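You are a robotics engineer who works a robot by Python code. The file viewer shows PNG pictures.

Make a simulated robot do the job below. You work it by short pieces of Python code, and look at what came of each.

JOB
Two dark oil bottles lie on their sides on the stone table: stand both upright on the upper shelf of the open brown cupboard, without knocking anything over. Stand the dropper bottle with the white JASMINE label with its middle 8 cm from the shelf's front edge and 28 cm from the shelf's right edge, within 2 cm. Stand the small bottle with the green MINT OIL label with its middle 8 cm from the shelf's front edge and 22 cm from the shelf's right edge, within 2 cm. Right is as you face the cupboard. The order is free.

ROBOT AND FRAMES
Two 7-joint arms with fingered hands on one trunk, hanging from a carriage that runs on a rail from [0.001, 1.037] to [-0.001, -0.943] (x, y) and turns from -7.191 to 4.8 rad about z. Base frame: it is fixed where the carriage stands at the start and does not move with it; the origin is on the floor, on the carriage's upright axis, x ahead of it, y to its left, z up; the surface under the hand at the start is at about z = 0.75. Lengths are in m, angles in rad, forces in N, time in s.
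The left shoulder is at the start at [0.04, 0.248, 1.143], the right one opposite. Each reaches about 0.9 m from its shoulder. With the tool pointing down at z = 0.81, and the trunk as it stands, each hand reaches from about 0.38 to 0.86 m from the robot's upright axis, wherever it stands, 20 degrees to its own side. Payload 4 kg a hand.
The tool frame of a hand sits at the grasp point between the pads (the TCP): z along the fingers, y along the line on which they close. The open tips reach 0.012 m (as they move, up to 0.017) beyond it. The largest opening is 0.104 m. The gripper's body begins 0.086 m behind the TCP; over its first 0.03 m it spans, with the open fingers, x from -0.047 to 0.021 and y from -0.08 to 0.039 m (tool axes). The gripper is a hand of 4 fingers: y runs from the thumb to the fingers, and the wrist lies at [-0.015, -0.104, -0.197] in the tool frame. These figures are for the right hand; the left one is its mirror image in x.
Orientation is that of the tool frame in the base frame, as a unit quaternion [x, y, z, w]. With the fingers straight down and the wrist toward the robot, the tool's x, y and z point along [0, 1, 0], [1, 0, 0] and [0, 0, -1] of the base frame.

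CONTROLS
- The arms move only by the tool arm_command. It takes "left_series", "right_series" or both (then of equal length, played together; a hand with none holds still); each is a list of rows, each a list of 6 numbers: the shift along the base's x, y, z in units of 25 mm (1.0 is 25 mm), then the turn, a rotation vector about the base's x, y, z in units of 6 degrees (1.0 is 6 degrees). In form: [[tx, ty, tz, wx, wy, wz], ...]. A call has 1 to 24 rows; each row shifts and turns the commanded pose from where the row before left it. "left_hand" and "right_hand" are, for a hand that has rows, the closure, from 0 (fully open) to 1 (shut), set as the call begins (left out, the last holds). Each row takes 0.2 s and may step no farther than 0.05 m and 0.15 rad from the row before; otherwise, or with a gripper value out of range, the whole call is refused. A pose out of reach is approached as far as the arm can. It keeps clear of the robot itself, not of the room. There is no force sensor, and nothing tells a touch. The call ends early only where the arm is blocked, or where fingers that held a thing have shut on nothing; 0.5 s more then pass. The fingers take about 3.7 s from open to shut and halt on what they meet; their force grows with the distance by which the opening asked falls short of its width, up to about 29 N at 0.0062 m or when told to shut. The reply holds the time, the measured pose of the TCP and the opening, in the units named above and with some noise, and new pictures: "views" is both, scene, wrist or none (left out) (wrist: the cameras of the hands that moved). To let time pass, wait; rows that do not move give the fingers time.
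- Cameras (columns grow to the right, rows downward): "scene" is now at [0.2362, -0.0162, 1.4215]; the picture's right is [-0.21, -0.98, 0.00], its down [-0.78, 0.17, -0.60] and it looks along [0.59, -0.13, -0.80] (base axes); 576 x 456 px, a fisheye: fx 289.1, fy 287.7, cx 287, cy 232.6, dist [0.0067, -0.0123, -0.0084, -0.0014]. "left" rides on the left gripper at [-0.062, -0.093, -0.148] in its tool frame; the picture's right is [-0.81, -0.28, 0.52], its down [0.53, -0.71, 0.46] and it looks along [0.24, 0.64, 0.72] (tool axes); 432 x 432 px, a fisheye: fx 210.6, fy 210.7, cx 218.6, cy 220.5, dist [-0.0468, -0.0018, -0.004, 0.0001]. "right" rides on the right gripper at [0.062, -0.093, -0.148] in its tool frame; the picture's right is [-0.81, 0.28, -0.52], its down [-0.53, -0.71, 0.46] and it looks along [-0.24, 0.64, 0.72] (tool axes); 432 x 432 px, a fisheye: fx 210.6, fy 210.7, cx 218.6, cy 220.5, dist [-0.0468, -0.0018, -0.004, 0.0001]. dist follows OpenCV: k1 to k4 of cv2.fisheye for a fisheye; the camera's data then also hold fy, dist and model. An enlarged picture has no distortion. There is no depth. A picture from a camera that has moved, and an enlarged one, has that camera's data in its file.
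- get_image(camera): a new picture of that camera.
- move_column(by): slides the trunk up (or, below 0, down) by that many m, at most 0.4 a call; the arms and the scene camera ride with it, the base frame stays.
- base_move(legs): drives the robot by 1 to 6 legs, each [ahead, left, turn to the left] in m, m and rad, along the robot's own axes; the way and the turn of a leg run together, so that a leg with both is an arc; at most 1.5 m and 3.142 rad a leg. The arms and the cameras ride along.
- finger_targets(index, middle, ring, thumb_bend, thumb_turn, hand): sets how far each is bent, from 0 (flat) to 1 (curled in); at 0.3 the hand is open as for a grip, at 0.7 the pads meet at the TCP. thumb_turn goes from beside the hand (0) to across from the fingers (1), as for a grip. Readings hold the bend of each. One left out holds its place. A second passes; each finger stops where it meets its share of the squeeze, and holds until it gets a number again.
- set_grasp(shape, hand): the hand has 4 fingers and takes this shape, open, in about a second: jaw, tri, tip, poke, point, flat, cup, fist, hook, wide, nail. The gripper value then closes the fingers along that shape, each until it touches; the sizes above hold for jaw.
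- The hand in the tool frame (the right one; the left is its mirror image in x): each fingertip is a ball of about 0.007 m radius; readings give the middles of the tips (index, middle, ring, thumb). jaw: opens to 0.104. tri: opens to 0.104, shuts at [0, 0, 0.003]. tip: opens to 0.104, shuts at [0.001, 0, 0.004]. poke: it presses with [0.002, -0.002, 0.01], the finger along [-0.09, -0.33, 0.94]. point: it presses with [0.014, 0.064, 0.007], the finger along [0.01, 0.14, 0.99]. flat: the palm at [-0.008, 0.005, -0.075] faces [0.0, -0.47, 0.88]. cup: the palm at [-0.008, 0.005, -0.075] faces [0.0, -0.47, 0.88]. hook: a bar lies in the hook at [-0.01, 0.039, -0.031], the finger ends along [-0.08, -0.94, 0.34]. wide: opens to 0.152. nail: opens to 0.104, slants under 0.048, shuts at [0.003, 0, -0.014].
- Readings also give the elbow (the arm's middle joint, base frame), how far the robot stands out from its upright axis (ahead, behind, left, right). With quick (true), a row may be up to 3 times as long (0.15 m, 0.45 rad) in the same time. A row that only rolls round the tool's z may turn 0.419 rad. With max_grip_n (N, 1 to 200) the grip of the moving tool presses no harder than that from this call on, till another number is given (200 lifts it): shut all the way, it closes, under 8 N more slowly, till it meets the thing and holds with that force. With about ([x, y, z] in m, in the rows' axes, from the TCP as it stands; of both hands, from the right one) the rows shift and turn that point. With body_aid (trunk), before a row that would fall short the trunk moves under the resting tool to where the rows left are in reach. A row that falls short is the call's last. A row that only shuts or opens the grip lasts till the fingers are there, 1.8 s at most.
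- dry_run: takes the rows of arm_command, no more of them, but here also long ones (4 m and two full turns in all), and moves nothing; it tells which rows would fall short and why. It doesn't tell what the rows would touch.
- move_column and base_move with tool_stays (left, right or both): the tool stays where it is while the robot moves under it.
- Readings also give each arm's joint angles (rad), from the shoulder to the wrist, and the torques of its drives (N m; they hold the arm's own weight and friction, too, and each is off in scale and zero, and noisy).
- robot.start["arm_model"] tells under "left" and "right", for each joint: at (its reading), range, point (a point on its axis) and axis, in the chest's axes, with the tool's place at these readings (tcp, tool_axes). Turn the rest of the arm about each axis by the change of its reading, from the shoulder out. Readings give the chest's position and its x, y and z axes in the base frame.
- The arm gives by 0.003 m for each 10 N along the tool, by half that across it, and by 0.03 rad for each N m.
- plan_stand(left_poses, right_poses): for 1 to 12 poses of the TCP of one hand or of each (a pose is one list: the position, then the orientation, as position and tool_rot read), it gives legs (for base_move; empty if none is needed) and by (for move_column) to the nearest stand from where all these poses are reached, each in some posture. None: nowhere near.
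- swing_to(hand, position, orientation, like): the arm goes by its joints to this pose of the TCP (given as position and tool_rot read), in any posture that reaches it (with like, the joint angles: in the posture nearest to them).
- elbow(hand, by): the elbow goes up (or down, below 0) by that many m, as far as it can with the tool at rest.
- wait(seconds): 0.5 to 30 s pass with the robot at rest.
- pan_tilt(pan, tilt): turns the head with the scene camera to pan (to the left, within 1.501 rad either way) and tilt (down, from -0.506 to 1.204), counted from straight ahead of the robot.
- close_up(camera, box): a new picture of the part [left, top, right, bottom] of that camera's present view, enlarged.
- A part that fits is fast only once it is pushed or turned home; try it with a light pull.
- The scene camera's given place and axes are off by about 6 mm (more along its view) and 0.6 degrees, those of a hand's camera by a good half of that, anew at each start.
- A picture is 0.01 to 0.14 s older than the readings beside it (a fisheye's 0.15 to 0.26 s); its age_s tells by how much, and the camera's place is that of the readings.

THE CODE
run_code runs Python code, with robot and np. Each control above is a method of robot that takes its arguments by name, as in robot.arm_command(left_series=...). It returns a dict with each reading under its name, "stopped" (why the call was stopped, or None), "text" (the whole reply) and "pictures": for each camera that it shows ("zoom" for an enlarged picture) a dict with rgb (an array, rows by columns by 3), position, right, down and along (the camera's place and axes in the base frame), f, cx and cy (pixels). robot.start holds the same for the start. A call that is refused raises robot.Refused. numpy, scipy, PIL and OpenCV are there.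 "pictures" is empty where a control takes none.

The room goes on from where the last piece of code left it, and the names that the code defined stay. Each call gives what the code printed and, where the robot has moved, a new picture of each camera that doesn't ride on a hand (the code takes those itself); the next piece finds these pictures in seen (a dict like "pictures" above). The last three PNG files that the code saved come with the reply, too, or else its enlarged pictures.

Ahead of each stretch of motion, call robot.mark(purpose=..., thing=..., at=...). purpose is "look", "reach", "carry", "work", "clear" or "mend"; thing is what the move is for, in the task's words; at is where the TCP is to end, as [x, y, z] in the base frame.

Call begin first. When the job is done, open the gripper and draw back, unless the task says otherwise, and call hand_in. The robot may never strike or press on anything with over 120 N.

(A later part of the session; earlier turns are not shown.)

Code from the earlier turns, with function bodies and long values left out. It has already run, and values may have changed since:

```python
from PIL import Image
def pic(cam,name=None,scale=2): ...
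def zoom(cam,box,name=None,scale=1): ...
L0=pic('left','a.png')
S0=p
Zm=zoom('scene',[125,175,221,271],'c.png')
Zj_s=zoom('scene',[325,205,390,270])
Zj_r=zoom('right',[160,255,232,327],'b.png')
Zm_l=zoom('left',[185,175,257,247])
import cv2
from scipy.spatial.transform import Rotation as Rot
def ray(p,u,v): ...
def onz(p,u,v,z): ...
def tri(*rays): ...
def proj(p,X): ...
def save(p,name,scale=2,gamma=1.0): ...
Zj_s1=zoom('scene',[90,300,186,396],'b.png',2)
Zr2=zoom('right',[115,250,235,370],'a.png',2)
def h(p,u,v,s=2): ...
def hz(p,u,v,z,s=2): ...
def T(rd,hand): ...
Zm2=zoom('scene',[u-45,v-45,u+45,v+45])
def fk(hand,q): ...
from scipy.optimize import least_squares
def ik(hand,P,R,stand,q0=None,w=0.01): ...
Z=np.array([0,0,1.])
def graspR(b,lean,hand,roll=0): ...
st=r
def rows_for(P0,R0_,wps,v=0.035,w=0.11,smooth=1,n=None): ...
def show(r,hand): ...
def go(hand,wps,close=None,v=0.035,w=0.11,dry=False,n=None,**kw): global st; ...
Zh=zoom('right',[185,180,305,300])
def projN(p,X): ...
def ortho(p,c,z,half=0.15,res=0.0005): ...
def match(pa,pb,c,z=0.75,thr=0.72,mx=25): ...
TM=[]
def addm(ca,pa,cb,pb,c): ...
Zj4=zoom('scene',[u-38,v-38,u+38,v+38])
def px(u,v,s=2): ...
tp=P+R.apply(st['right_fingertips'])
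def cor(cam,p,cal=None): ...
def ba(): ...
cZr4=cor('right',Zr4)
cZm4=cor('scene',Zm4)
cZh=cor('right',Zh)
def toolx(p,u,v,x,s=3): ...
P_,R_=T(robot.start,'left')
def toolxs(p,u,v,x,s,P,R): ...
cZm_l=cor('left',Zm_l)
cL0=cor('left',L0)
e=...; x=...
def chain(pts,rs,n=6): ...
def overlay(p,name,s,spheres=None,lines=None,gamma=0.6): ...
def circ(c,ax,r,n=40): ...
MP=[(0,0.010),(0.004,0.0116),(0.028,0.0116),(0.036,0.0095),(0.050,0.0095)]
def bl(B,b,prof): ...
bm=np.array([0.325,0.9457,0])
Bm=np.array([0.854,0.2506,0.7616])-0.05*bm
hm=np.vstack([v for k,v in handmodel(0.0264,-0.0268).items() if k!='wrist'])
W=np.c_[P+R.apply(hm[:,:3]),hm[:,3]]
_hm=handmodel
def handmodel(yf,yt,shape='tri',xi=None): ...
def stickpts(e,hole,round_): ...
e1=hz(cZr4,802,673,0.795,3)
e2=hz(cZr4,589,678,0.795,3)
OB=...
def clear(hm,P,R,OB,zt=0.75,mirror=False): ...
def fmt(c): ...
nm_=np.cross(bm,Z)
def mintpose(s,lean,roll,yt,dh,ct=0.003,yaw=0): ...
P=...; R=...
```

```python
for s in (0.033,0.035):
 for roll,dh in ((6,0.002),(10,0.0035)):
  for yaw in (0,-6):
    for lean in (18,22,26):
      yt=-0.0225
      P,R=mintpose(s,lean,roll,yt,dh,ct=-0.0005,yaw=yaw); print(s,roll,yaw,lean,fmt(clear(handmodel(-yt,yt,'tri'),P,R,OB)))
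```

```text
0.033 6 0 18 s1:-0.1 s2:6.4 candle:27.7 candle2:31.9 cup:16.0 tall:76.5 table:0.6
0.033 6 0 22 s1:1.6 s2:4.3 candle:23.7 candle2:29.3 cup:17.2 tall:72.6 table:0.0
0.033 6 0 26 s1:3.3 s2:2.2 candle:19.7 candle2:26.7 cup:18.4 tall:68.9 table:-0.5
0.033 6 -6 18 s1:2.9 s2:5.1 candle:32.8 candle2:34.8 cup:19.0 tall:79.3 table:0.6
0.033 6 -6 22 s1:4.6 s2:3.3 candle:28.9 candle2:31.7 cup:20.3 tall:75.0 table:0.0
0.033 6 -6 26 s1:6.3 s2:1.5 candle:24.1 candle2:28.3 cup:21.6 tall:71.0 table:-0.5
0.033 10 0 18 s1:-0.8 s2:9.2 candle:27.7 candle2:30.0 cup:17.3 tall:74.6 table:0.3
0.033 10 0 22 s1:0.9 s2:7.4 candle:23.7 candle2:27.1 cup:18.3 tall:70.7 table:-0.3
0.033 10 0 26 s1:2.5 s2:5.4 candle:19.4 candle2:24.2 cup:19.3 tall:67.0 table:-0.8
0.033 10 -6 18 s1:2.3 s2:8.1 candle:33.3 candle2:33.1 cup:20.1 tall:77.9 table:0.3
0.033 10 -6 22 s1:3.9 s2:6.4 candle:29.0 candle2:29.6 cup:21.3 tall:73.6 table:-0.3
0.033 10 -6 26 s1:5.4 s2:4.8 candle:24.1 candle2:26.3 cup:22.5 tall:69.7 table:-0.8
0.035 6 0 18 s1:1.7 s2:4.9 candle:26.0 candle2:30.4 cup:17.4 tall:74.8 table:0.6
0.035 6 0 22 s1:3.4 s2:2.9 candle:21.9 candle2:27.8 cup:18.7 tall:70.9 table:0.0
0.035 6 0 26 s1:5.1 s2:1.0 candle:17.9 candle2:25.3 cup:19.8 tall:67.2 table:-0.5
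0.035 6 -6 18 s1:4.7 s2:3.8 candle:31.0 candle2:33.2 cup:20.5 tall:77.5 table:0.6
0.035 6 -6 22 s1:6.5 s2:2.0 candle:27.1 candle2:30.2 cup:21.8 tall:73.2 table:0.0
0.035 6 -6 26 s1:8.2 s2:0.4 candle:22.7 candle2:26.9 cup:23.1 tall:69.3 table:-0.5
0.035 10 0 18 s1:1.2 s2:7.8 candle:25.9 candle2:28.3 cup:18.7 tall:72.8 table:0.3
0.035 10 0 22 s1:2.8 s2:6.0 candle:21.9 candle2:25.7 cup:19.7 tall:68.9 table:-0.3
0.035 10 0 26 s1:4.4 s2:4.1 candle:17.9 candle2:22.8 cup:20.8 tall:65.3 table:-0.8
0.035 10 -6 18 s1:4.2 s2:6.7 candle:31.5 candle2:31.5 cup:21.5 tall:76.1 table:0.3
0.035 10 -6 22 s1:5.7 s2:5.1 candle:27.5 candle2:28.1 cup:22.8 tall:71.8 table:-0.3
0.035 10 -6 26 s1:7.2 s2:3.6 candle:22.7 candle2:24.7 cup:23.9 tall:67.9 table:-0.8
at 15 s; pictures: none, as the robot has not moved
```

```python
yt=-0.0225; hmm=handmodel(-yt,yt,'tri')
Pg,Rg=mintpose(0.0345,22,9,yt,0.0035,ct=-0.0005,yaw=-4)
up=Z+bm*np.tan(np.radians(22))
for hgt,dn in ((0,0),(0.008,0.001),(0.015,0.006),(0.025,0.012),(0.035,0.015),(0.045,0.018)):
    print(hgt,fmt(clear(hmm,Pg+up*hgt+nm_*dn,Rg,OB)))
print(Pg)
robot.mark(purpose='reach',thing='small bottle with the green MINT OIL label',at=list(map(float,Pg)))
go('right',[(Pg+up*0.045+nm_*0.018,Rg)],close=0.72,v=0.02)
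R3=pic('right')
u,v=proj(R3,[0.845,0.245,0.78]); Zr5=zoom('right',[u-55,v-55,u+55,v+55]); cZr5=cor('right',Zr5)
u,v=proj(pic('scene'),[0.84,0.25,0.79]); Zm5=zoom('scene',[u-35,v-35,u+35,v+35]); cZm5=cor('scene',Zm5)
P,R=T(st,'right'); tp=P+R.apply(st['right_fingertips']); tps=np.c_[tp,[0.007]*4]
overlay(cZr5,'a.png',3,tps,bl(Bm,bm,MP)+[OB['s1'][::3],OB['s1'][2::3],OB['s2'][::3],OB['s2'][2::3]]); overlay(cZm5,'b.png',2,tps,bl(Bm,bm,MP)+[OB['s1'][::3],OB['s1'][2::3],OB['s2'][::3],OB['s2'][2::3]])
```

```text
0 s1:4.4 s2:5.1 candle:26.2 candle2:28.2 cup:21.1 tall:71.6 table:0.2
0.008 s1:6.1 s2:6.5 candle:27.0 candle2:27.5 cup:24.6 tall:68.2 table:8.2
0.015 s1:10.8 s2:11.9 candle:29.4 candle2:24.7 cup:30.9 tall:64.0 table:15.2
0.025 s1:18.3 s2:20.9 candle:32.2 candle2:21.8 cup:39.5 tall:60.0 table:25.2
0.035 s1:24.6 s2:27.9 candle:29.7 candle2:22.1 cup:46.0 tall:58.4 table:35.2
0.045 s1:32.9 s2:35.1 candle:27.5 candle2:24.9 cup:53.4 tall:57.4 table:45.2
[0.8535 0.2354 0.7677]
stopped None t 16.2 pos [0.8777, 0.248, 0.8118] rot [0.808, 0.552, -0.2, 0.042] gap 0.0266
 bend [0.58, 0.59, 0.95, 0.6, 1.0] tips [[0.0089, 0.0223, 0.0048], [-0.0087, 0.0213, 0.0042], [-0.0251, -0.0065, -0.055], [0.0003, -0.0214, 0.0026]]
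 q [1.115, 1.183, -1.271, 0.911, -2.241, 1.403, -2.173] elbow [0.5321, 0.1604, 1.0834] chest [0.0003, 0.3545, 1.1424]
 err [ 0.0013  0.0012 -0.0009] [-0.0556 -0.1909 -0.0709]
at 16 s; pictures: scene, a.png, b.png
```

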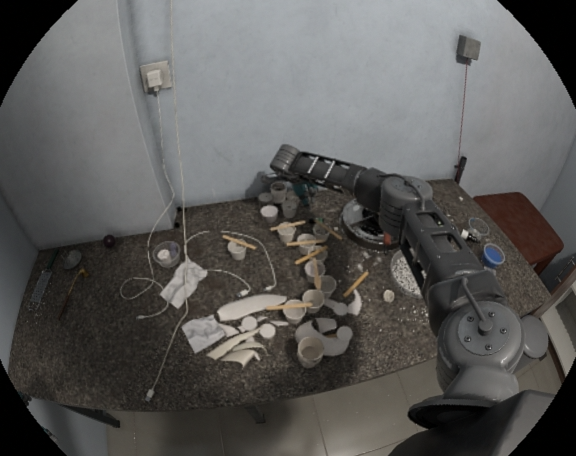

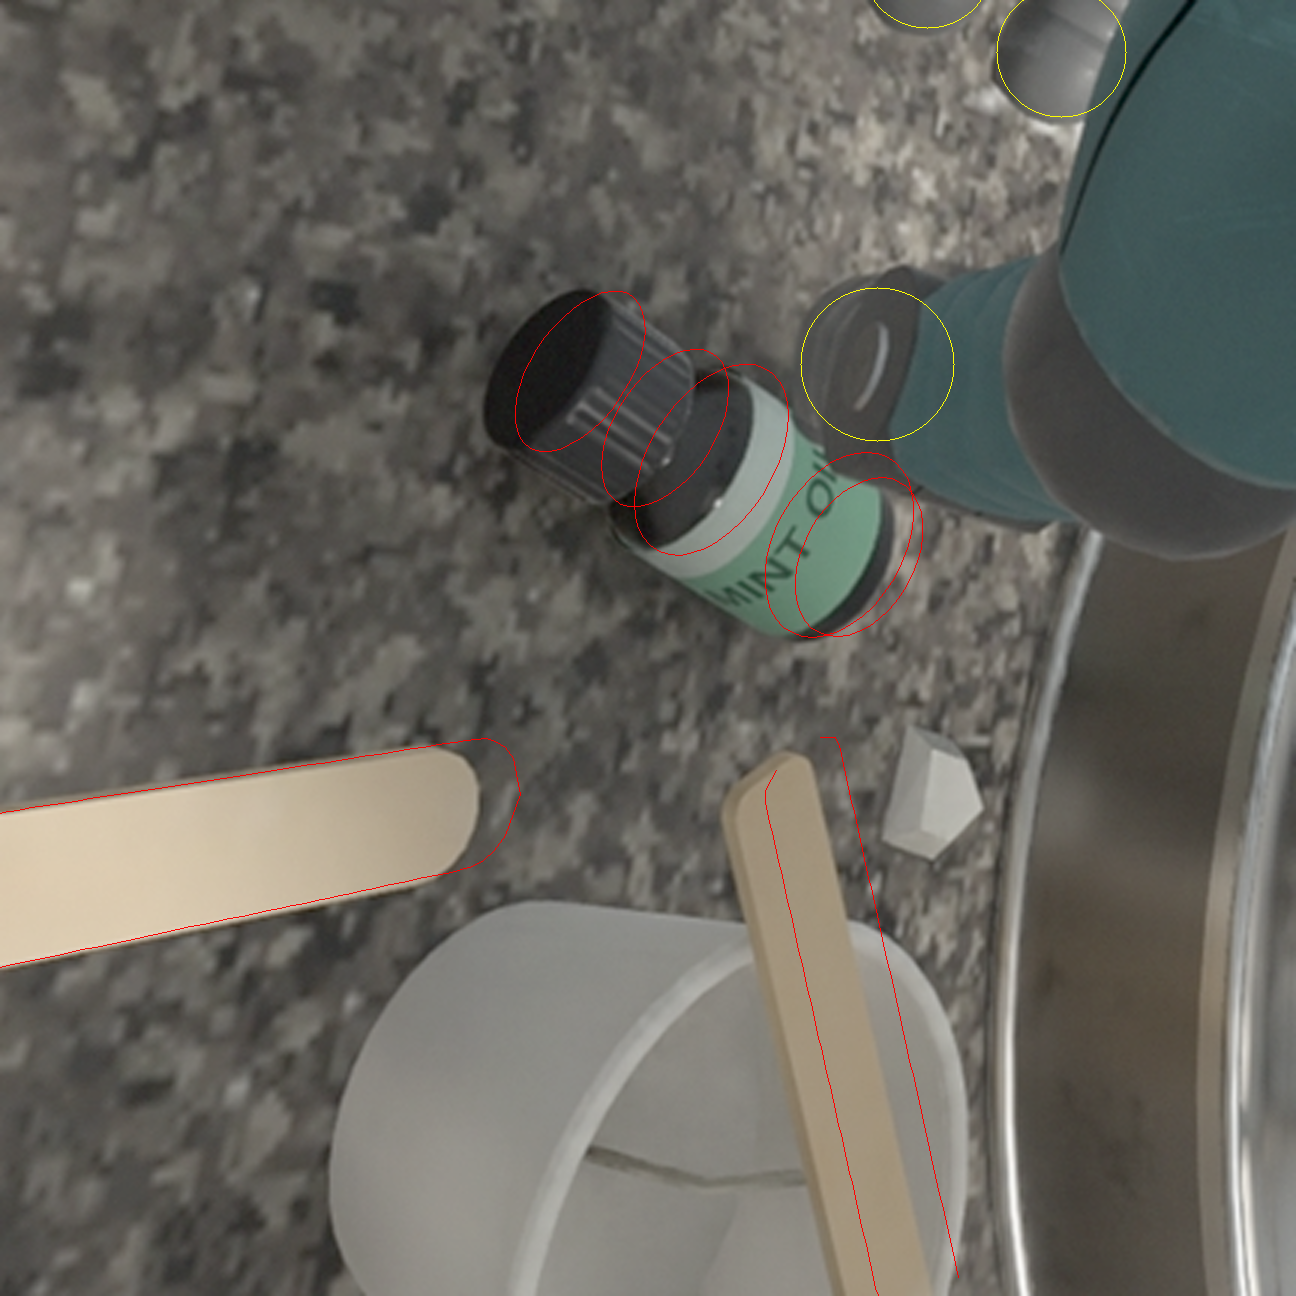

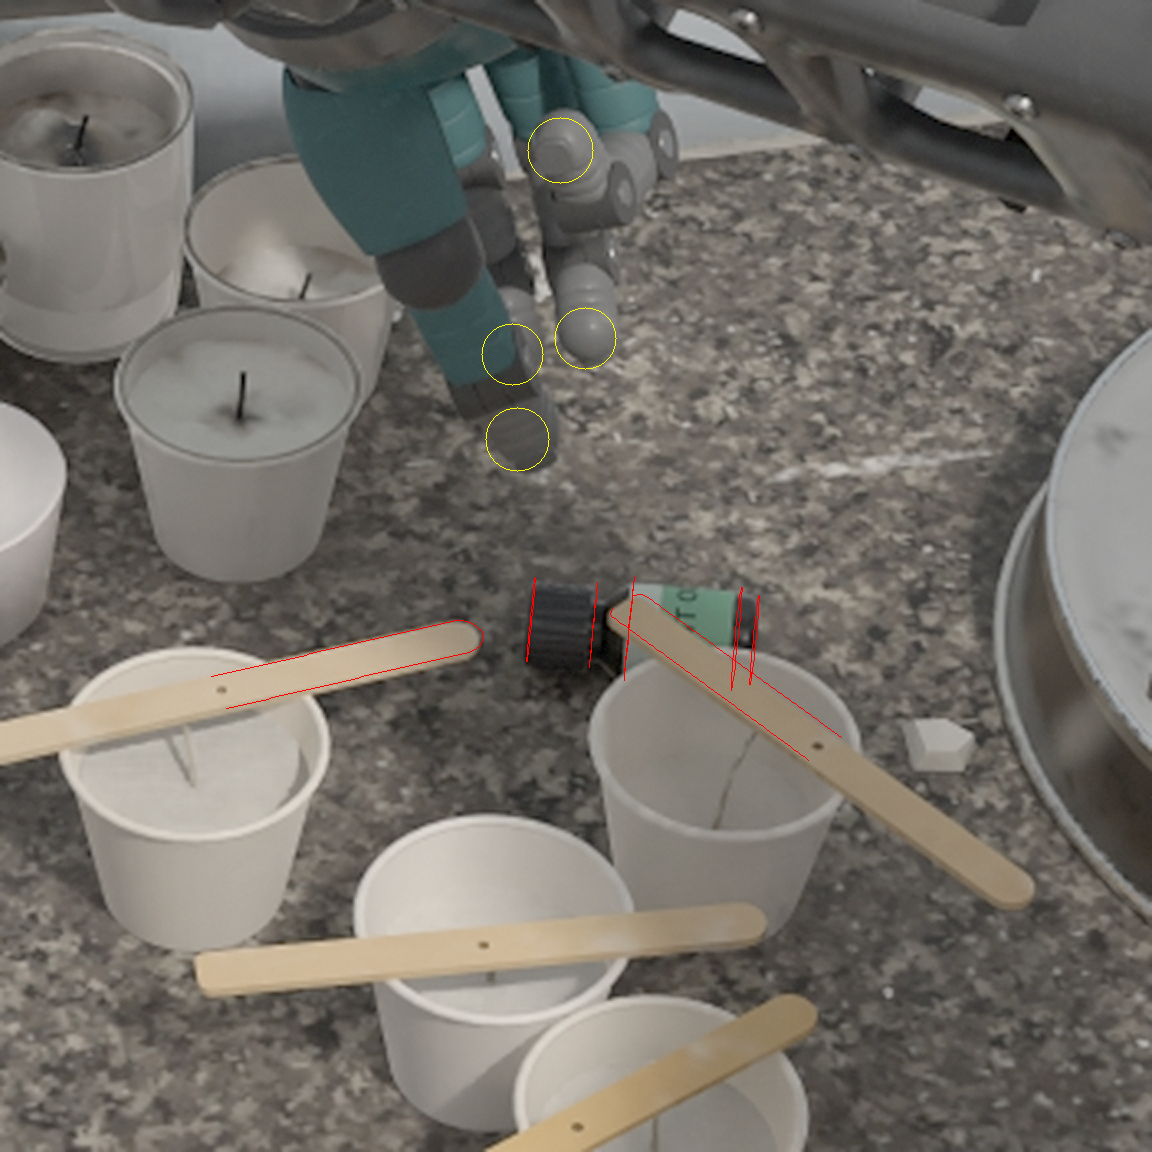

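```python
print(cZr5['position'],[pic('right')['position'] for i in range(2)])
e1,_=tri(h(cZr5,768,772,3),h(cZm5,618,605)); print(e1,_)
e2,_=tri(h(cZr5,480,803,3),h(cZm5,481,640)); print(e2,_)
ct_,_=tri(h(cZr5,548,368,3),h(cZm5,531,626)); print(ct_,_)
m=match(Zr5,Zm5,(0.87,0.22)); print('local z',np.median([tri(ray(cZr5,*a),ray(cZm5,*b))[0][2] for a,b,_ in m]))
print(hz(cZr5,548,368,0.7616,3),hz(cZr5,768,772,0.795,3),hz(cZr5,480,803,0.795,3))
Bm2=hz(cZr5,548,368,0.761,3)-0.05*bm
overlay(cZr5,'a.png',2,tps,bl(Bm2,bm,MP))
print(Bm2-Bm, robot.get_image(camera='right')['text'])
```

```text
[0.8501 0.3819 0.9397] [array([0.8535, 0.38  , 0.9379]), array([0.8535, 0.38  , 0.9379])]
[0.8201 0.2426 0.7946] [0.0009 0.0009]
[0.8175 0.2734 0.7925] [0.0009 0.0009]
[0.8539 0.2511 0.7584] [0.0011 0.0011]
15 [0.  4.5]
local z 0.7485749770544263
[0.8535 0.2546 0.7616] [0.82   0.2442 0.795 ] [0.8179 0.2763 0.795 ]
[-0.0004  0.0036 -0.0006] taken
at 16 s; pictures: a.png
```

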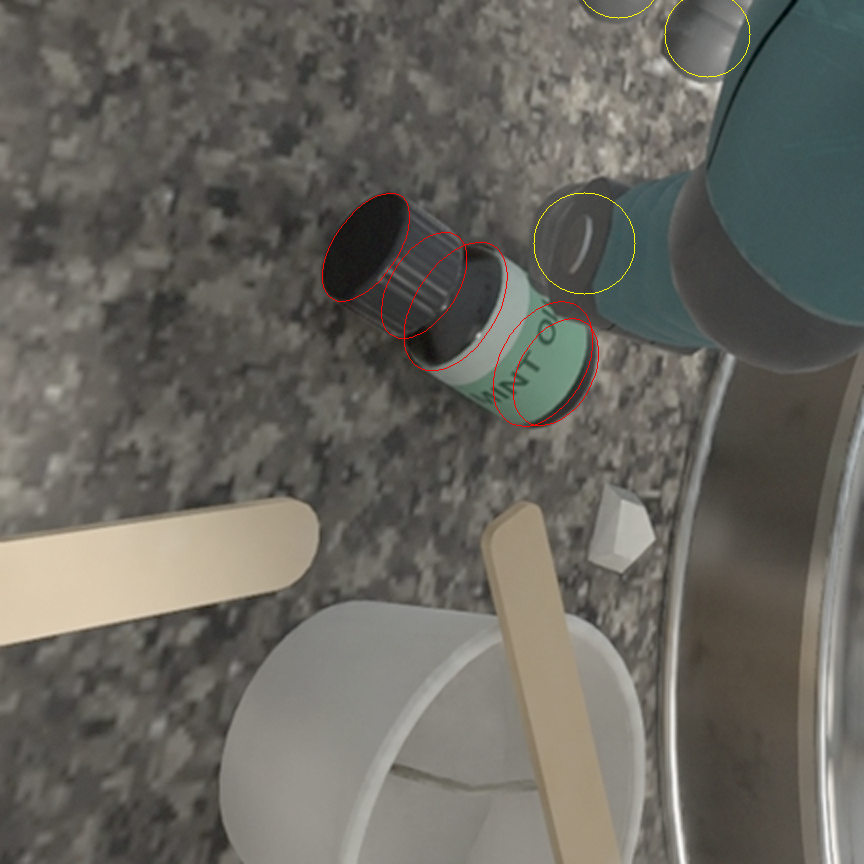

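```python
dlt=np.array([-0.0004,0.0022,-0.0015])
Pg2=Pg+dlt+nm_*0.0003
go('right',[(Pg2+up*0.024+nm_*0.005,Rg),(Pg2+up*0.012+nm_*0.0005,Rg),(Pg2,Rg)],close=0.685,v=0.008)
def views(hand,X,lines=None,hw=55,sw=35):
    global cH,cS,tps
    u,v=proj(pic(hand),X); cH=cor(hand,zoom(hand,[u-hw,v-hw,u+hw,v+hw]))
    P,R=T(st,hand); tps=np.c_[P+R.apply(st[hand+'_fingertips']),[0.007]*4]
    overlay(cH,'a.png',2,tps,lines)
    u,v=proj(pic('scene'),X)
    if sw<u<576-sw and sw<v<456-sw:
        cS=cor('scene',zoom('scene',[u-sw,v-sw,u+sw,v+sw])); overlay(cS,'b.png',2,tps,lines)
views('right',[0.845,0.24,0.775],bl(Bm+dlt,bm,MP),hw=65)
```

```text
stopped None t 18.4 pos [0.8546, 0.2397, 0.768] rot [0.808, 0.553, -0.199, 0.041] gap 0.0313
 bend [0.58, 0.57, 0.95, 0.59, 1.0] tips [[0.0077, 0.023, 0.0041], [-0.0095, 0.0225, 0.0044], [-0.0251, -0.0065, -0.055], [-0.0001, -0.0244, 0.0028]]
 q [1.012, 1.23, -1.292, 1.016, -2.211, 1.344, -2.065] elbow [0.5247, 0.1434, 1.0783] chest [0.0008, 0.3546, 1.1424]
 err [0.0012 0.0021 0.0018] [ 0.1234 -0.2153  0.0033]
at 18 s; pictures: scene, a.png, b.png
```

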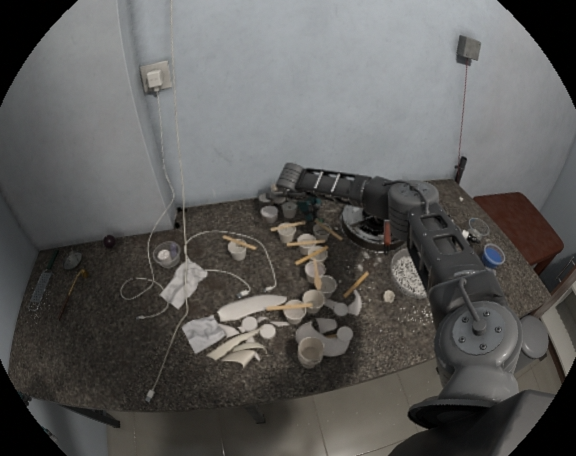

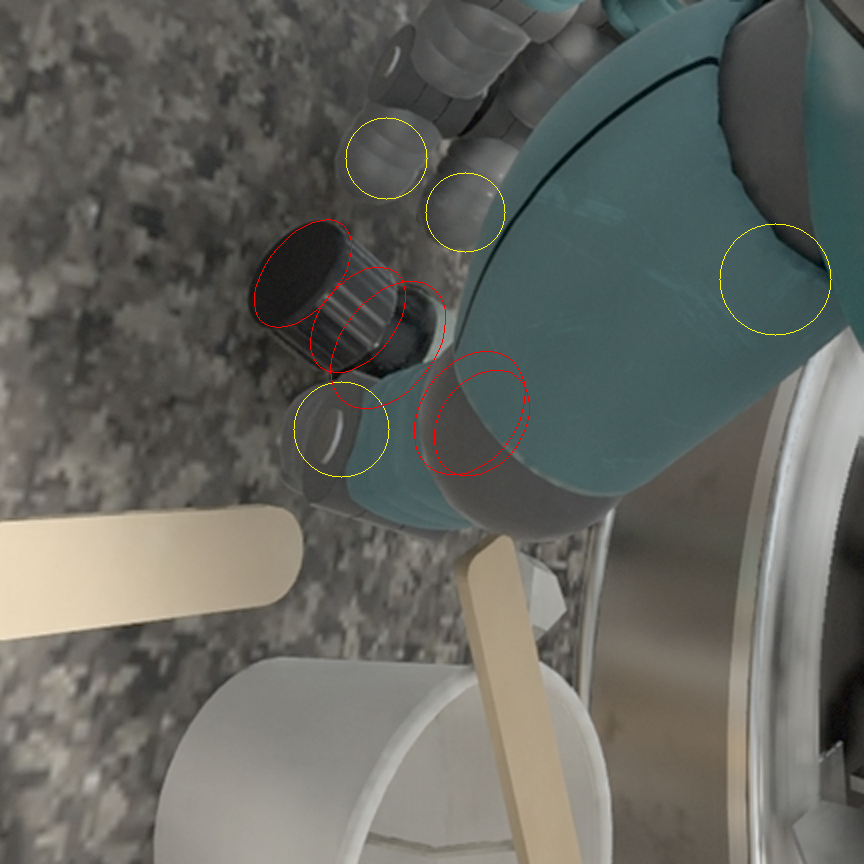

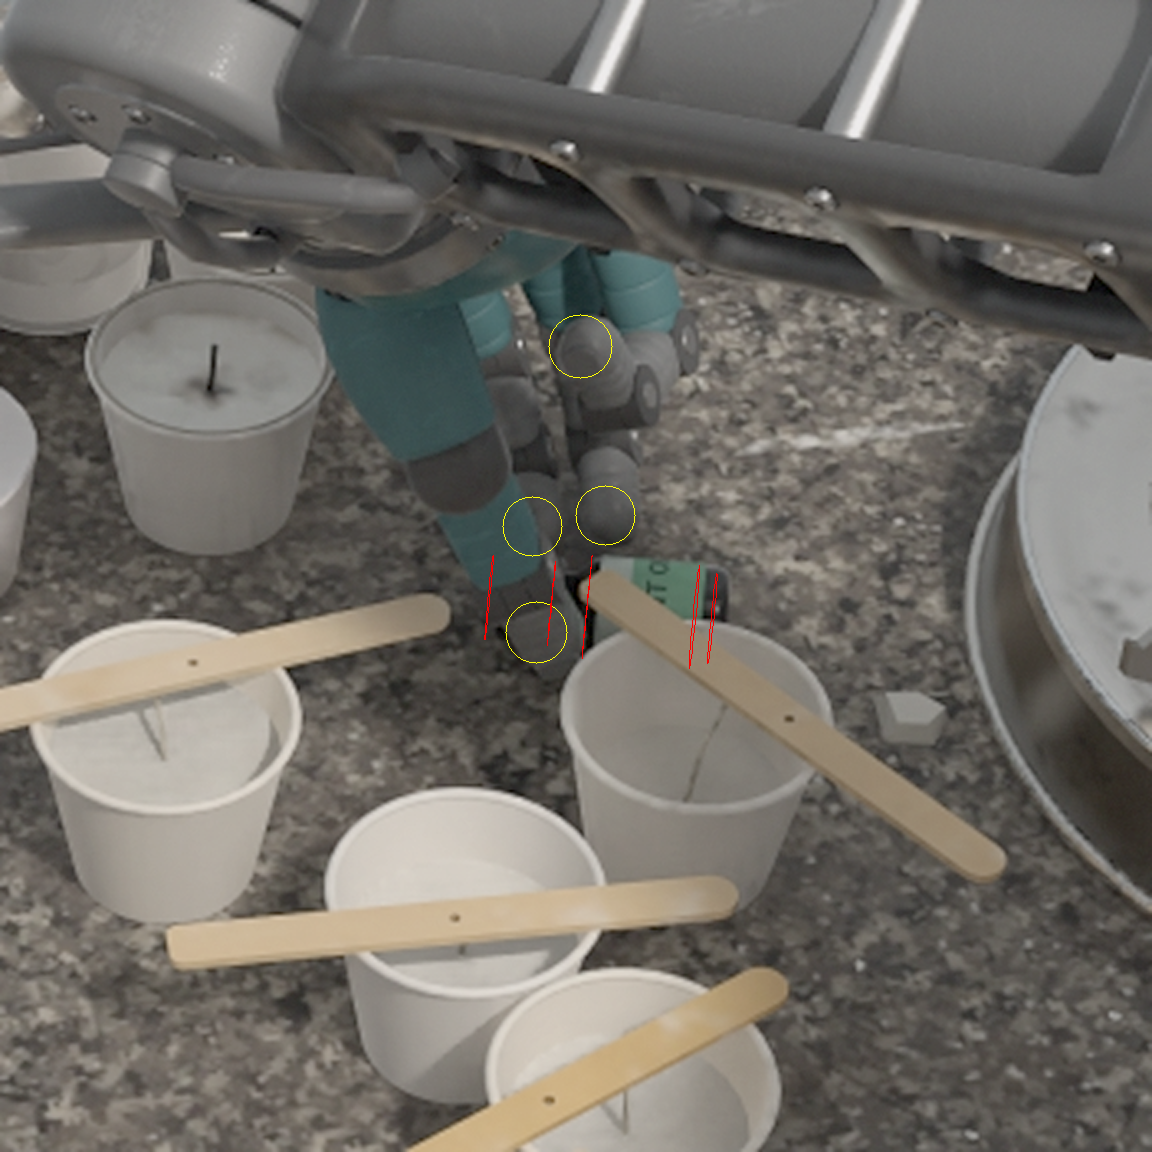

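```python
m=match(cH,cS,(0.87,0.26),thr=0.65); zs=[tri(ray(cH,*a),ray(cS,*b))[0][2] for a,b,_ in m]; print(np.round(zs,4))
m=match(cH,cZr4,(0.87,0.26),thr=0.65); zs=[tri(ray(cH,*a),ray(cZr4,*b))[0][2] for a,b,_ in m]; print(np.round(zs,4))
Bn=hz(cH,298,274,0.7605)-0.05*bm
for t in tps: print(((t[:3]-Bn)@bm).round(4),((t[:3]-Bn)@nm_).round(4),t[2].round(4))
```

```text
5 [0. 4.]
[0.7465 0.7476 0.7479 0.7479 0.7479]
25 [-1.   4.5]
[0.7422 0.7407 0.7398 0.7384 0.7378 0.7405 0.7358 0.7346 0.7358 0.7562
 0.7294 0.7344 0.7355 0.7224 0.7259 0.7306 0.7322 0.7412 0.7419 0.7268
 0.7303 0.7328 0.7831 0.73   0.7833]
0.0413 0.0281 0.7579
0.0252 0.0274 0.764
0.0341 0.0087 0.8287
0.0377 -0.0185 0.7692
at 18 s; pictures: none, as the robot has not moved
```

```python
e1,_=tri(h(cH,484,549),h(cS,589,578)); e2,_2=tri(h(cH,303,552),h(cS,451,612)); print(e1,_,e2,_2)
OB2=dict(OB); OB2['s1']=OB['s1']+(hz(cH,484,549,e1[2])-OB['s1'][1]); OB2['s2']=OB['s2']+(hz(cH,303,552,e2[2])-OB['s2'][1])
P,R=T(st,'right')
Pg3=P-bm*0.002-Z*0.003; Rg3=Rot.from_rotvec(-bm*np.radians(3))*R
c0=clear(handmodel(0.023,-0.024),P,R,OB2,0.748); c1=clear(handmodel(0.023,-0.024),Pg3,Rg3,OB2,0.748)
print(fmt(c0));print(fmt(c1))
if min(c1['s1'],c1['s2'])>0.0015:
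    go('right',[(Pg3,Rg3)],n=2)
    st=robot.arm_command(right_series=[[0]*6]*2,right_hand=1,max_grip_n=12); show(st,'right')
    views('right',[0.845,0.24,0.775],bl(Bn,bm,MP),hw=65)
```

```text
[0.8195 0.2419 0.794 ] [0.0012 0.0012] [0.8171 0.2728 0.7923] [0.0009 0.0009]
s1:6.9 s2:4.5 candle:22.5 candle2:25.4 cup:23.5 tall:68.0 table:2.5
s1:5.9 s2:3.0 candle:23.5 candle2:28.0 cup:21.5 tall:71.3 table:0.7
stopped None t 19.3 pos [0.8554, 0.2397, 0.7663] rot [0.812, 0.552, -0.182, 0.062] gap 0.0302
 bend [0.6, 0.57, 0.95, 0.59, 1.0] tips [[0.0079, 0.0203, 0.0047], [-0.0095, 0.0225, 0.0044], [-0.0251, -0.0065, -0.055], [-0.0001, -0.0244, 0.0028]]
 q [0.997, 1.251, -1.302, 1.07, -2.255, 1.328, -1.997] elbow [0.5256, 0.1339, 1.0782] chest [0.0012, 0.355, 1.1424]
 err [0.0015 0.0019 0.0013] [ 0.0989 -0.1607  0.2165]
stopped None t 21.0 pos [0.8576, 0.2366, 0.7674] rot [0.812, 0.55, -0.183, 0.061] gap 0.0115
 bend [0.64, 0.66, 0.99, 0.66, 1.0] tips [[0.008, 0.014, 0.0043], [-0.0083, 0.0131, 0.0021], [-0.0243, -0.0073, -0.0619], [-0.0008, -0.0132, 0.0032]]
 q [0.997, 1.251, -1.302, 1.065, -2.253, 1.33, -1.998] elbow [0.5258, 0.1318, 1.078] chest [0.0023, 0.3532, 1.1428]
at 21 s; pictures: scene, a.png, b.png
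```

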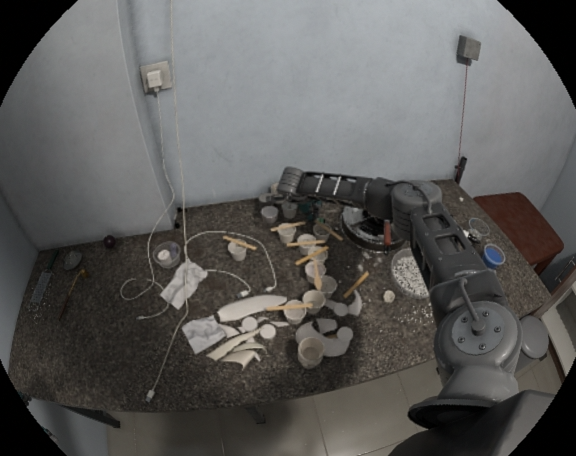

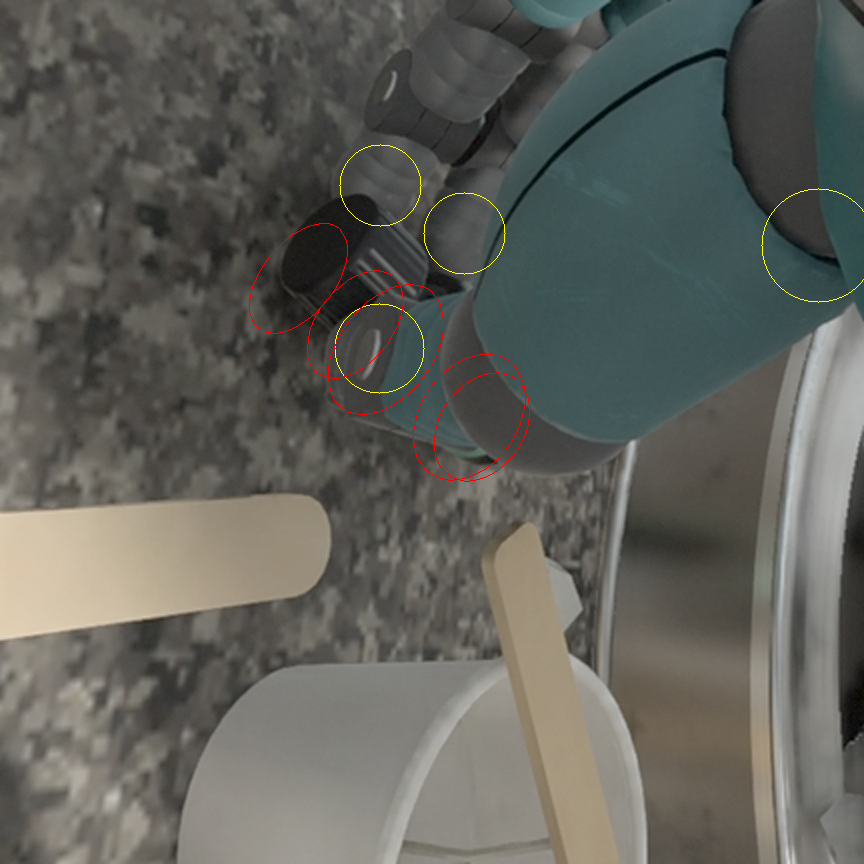

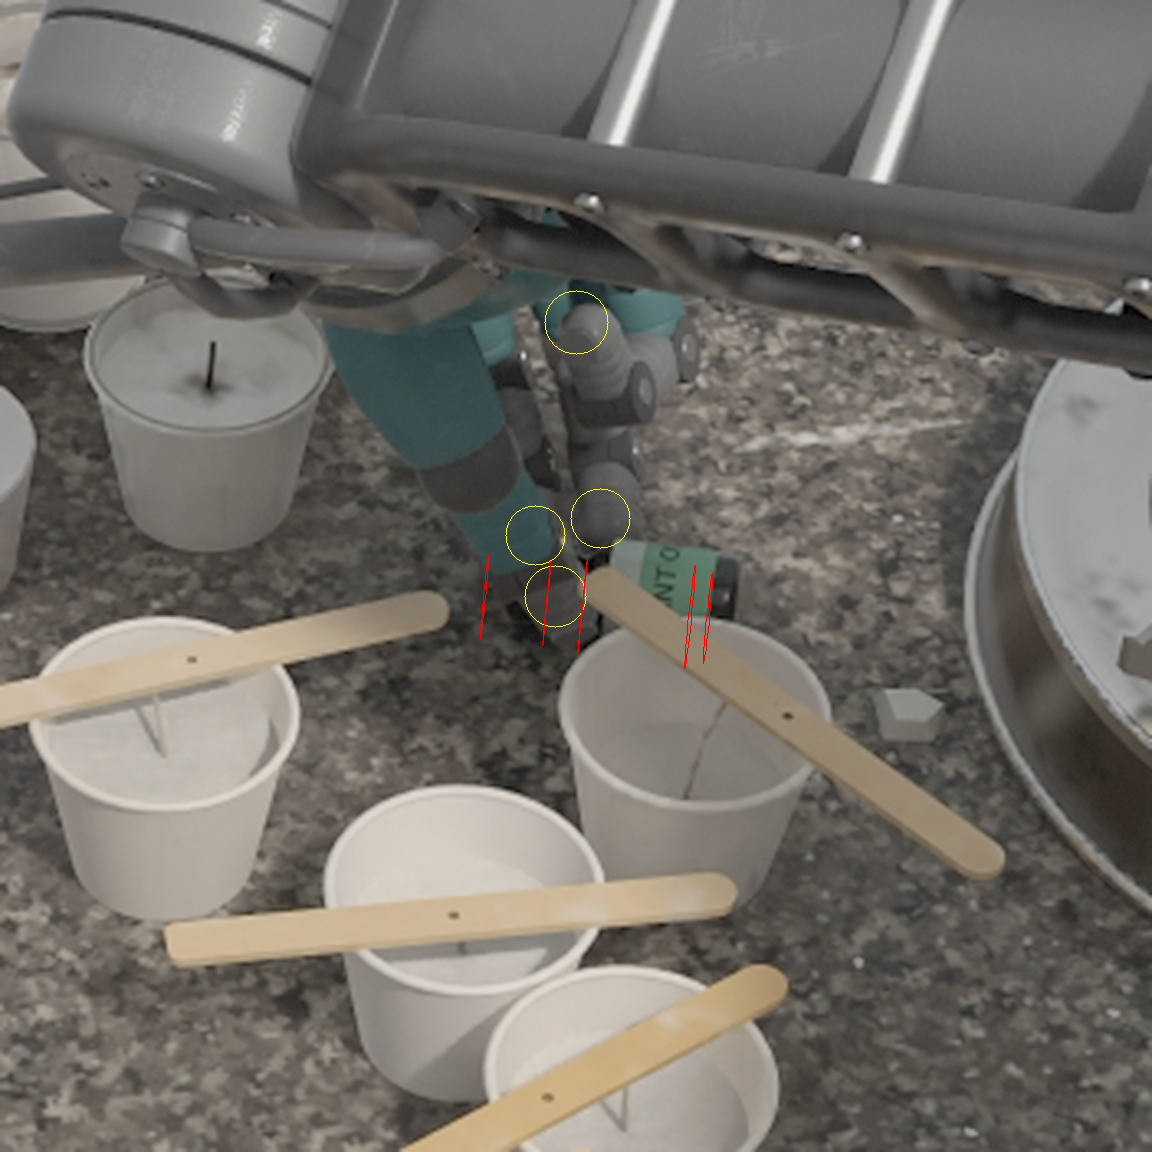

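```python
robot.mark(purpose='carry',thing='small bottle with the green MINT OIL label',at=[-0.205,-1.43,0.46])
P,R=T(st,'right')
go('right',[(P+Z*0.035+nm_*0.008,R)],v=0.009)
views('right',[0.855,0.235,0.795],None,hw=65)
```

```text
stopped None t 22.3 pos [0.8605, 0.2353, 0.7983] rot [0.811, 0.551, -0.185, 0.061] gap 0.0114
 bend [0.63, 0.65, 1.0, 0.66, 1.0] tips [[0.0095, 0.015, 0.0051], [-0.0087, 0.0133, 0.0035], [-0.0245, -0.0037, -0.0658], [-0.0008, -0.0132, 0.0032]]
 q [1.044, 1.279, -1.279, 1.086, -2.253, 1.384, -2.051] elbow [0.5239, 0.1289, 1.0896] chest [0.0002, 0.3538, 1.1427]
 err [-0.0047  0.0013 -0.0041] [-0.1122  0.2142  0.1422]
at 22 s; pictures: scene, a.png, b.png
```

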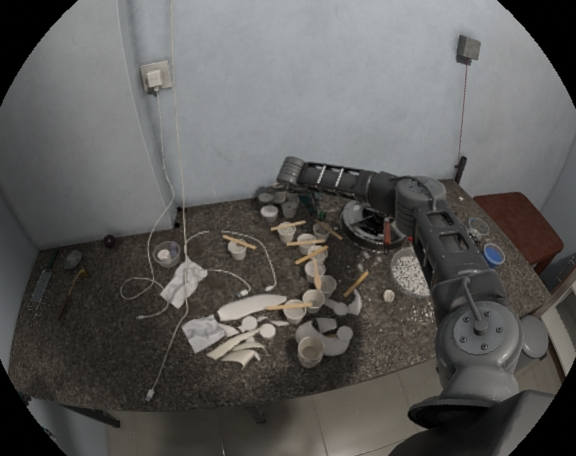

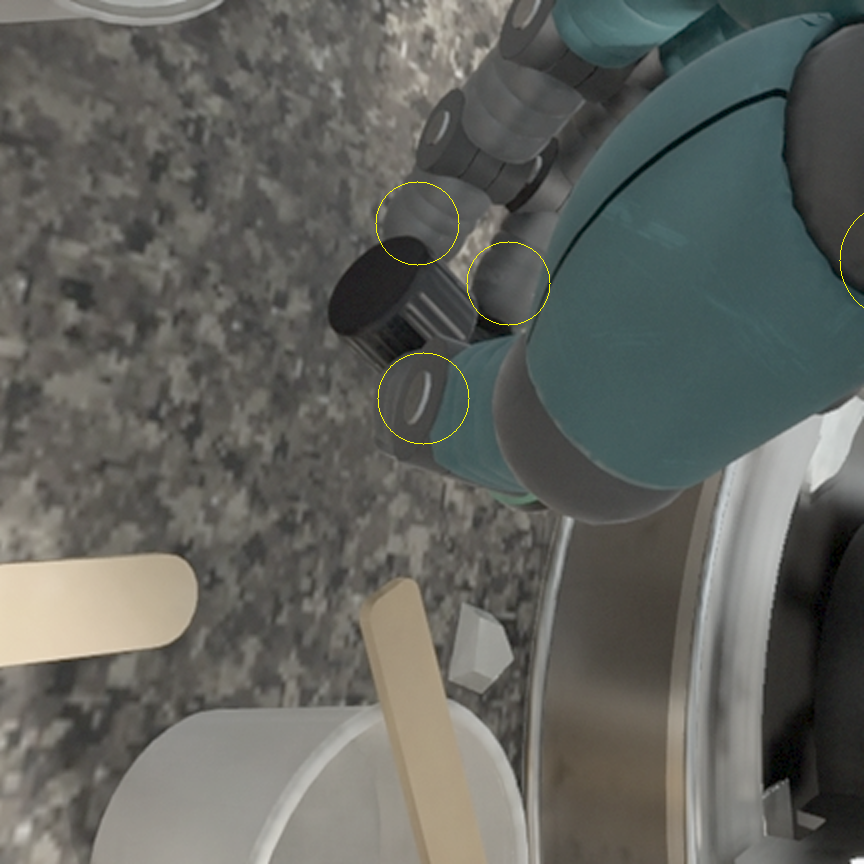

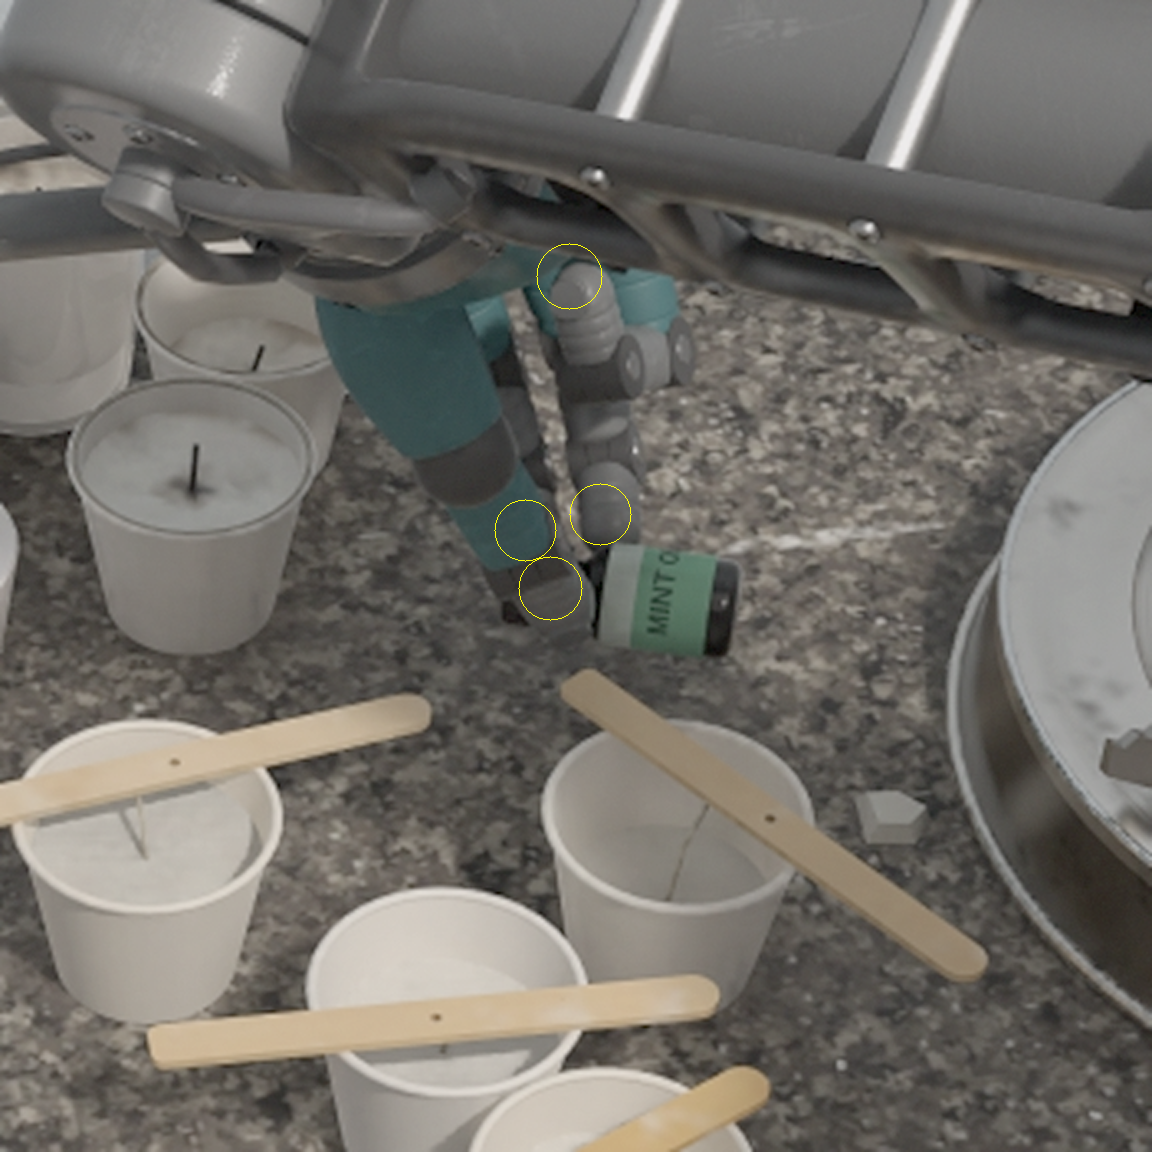

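```python
GB=[180,205,260,285]
G0=zoom('right',GB); tG0=st['time_s']
P,R=T(st,'right')
# bottle in hand: fit from both views
top,_=tri(h(cH,377,286),h(cS,512,585)); print('top',R.inv().apply(top-P),_)
cH_m,cS_m,st_m=cH,cS,st
print('handle end',tri(h(cor('scene',S0),418,528),h(cL0,648,490)), 'pot rim',tri(h(cor('scene',S0),452,442),h(cL0,619,326)))
cJ0,cJ1,cJ4,cJr,cJr2=cor('scene',Zj_s),cor('scene',Zj_s1),cor('scene',Zj4),cor('right',Zj_r),cor('right',Zr2)
rim=[(cJ0,2,[(549,330),(1047,400),(785,177),(850,563),(640,492),(950,240)]),(cJ1,2,[(424,355),(724,245),(640,177),(515,428)]),(cJ4,2,[(461,345),(769,425),(555,294),(675,491)]),(cJr2,2,[(632,185),(660,120),(720,90)])]
def f(x): return [np.linalg.norm(hz(p_,u,v,x[2],s_)[:2]-x[:2])-x[3] for p_,s_,l in rim for u,v in l]
s=least_squares(f,[0.68,-0.36,0.79,0.046]); print(s.x,np.round(s.fun*1000,1)); CUP=s.x
z=0.7665
print('base',hz(cJ0,378,492,z),hz(cJ1,437,550,z),'tip',hz(cJ0,772,690,z),hz(cJ1,711,415,z),hz(cJ4,626,562,z))
print('sides',hz(cJ0,413,421,z),hz(cJ0,340,565,z),hz(cJ0,600,522,z),hz(cJ0,520,652,z))
print('cup bottom',[hz(cJ0,u,v,0.752) for u,v in [(582,490),(905,530),(720,378),(770,635)]])
print('lighter',hz(cJ0,88,272,0.755),hz(cJ0,72,376,0.751),'stick',hz(cJ0,60,1020,0.751))
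print('tub',[hz(cJ1,u,v,0.785) for u,v in [(736,470),(1040,380),(940,289),(830,573)]])
bj=np.array([-0.725,-0.689,0]); Bj=np.array([0.6915,-0.2815,0.7665]); JP=[(0,0.015),(0.003,0.017),(0.027,0.017),(0.043,0.017),(0.054,0.0115),(0.067,0.0115),(0.084,0.005)]
L=bl(Bj,bj,JP)+[circ(CUP[:3],Z,CUP[3])]
overlay(cJ0,'a.png',2,None,L);overlay(cJ4,'b.png',2,None,L);overlay(cJr,'c.png',2,None,L)
```

```text
top [0.0115 0.0023 0.0096] [0.0013 0.0013]
handle end (array([0.613 , 0.093 , 0.8347]), array([0., 0.])) pot rim (array([0.7225, 0.0388, 0.8566]), array([0.002, 0.002]))
[ 0.6757 -0.3596  0.7972  0.0464] [-1.  -0.9  0.7 -0.9 -1.4  0.1 -1.2  0.2 -0.1 -0.4 -0.7 -0.5  1.   1.9
  2.6 -0.   0.7]
base [ 0.6848 -0.2866  0.7665] [ 0.6852 -0.2855  0.7665] tip [ 0.6263 -0.3425  0.7665] [ 0.625  -0.3415  0.7665] [ 0.6267 -0.3433  0.7665]
sides [ 0.6998 -0.2989  0.7665] [ 0.6698 -0.2739  0.7665] [ 0.6694 -0.3254  0.7665] [ 0.6439 -0.3001  0.7665]
cup bottom [array([ 0.6872, -0.3317,  0.752 ]), array([ 0.6653, -0.3894,  0.752 ]), array([ 0.7082, -0.3686,  0.752 ]), array([ 0.6471, -0.3543,  0.752 ])]
lighter [ 0.7579 -0.2525  0.755 ] [ 0.7357 -0.243   0.751 ] stick [ 0.5944 -0.1986  0.751 ]
tub [array([ 0.5931, -0.3192,  0.785 ]), array([ 0.5102, -0.3646,  0.785 ]), array([ 0.5611, -0.3893,  0.785 ]), array([ 0.5444, -0.2949,  0.785 ])]
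at 22 s; pictures: a.png, b.png, c.png
```

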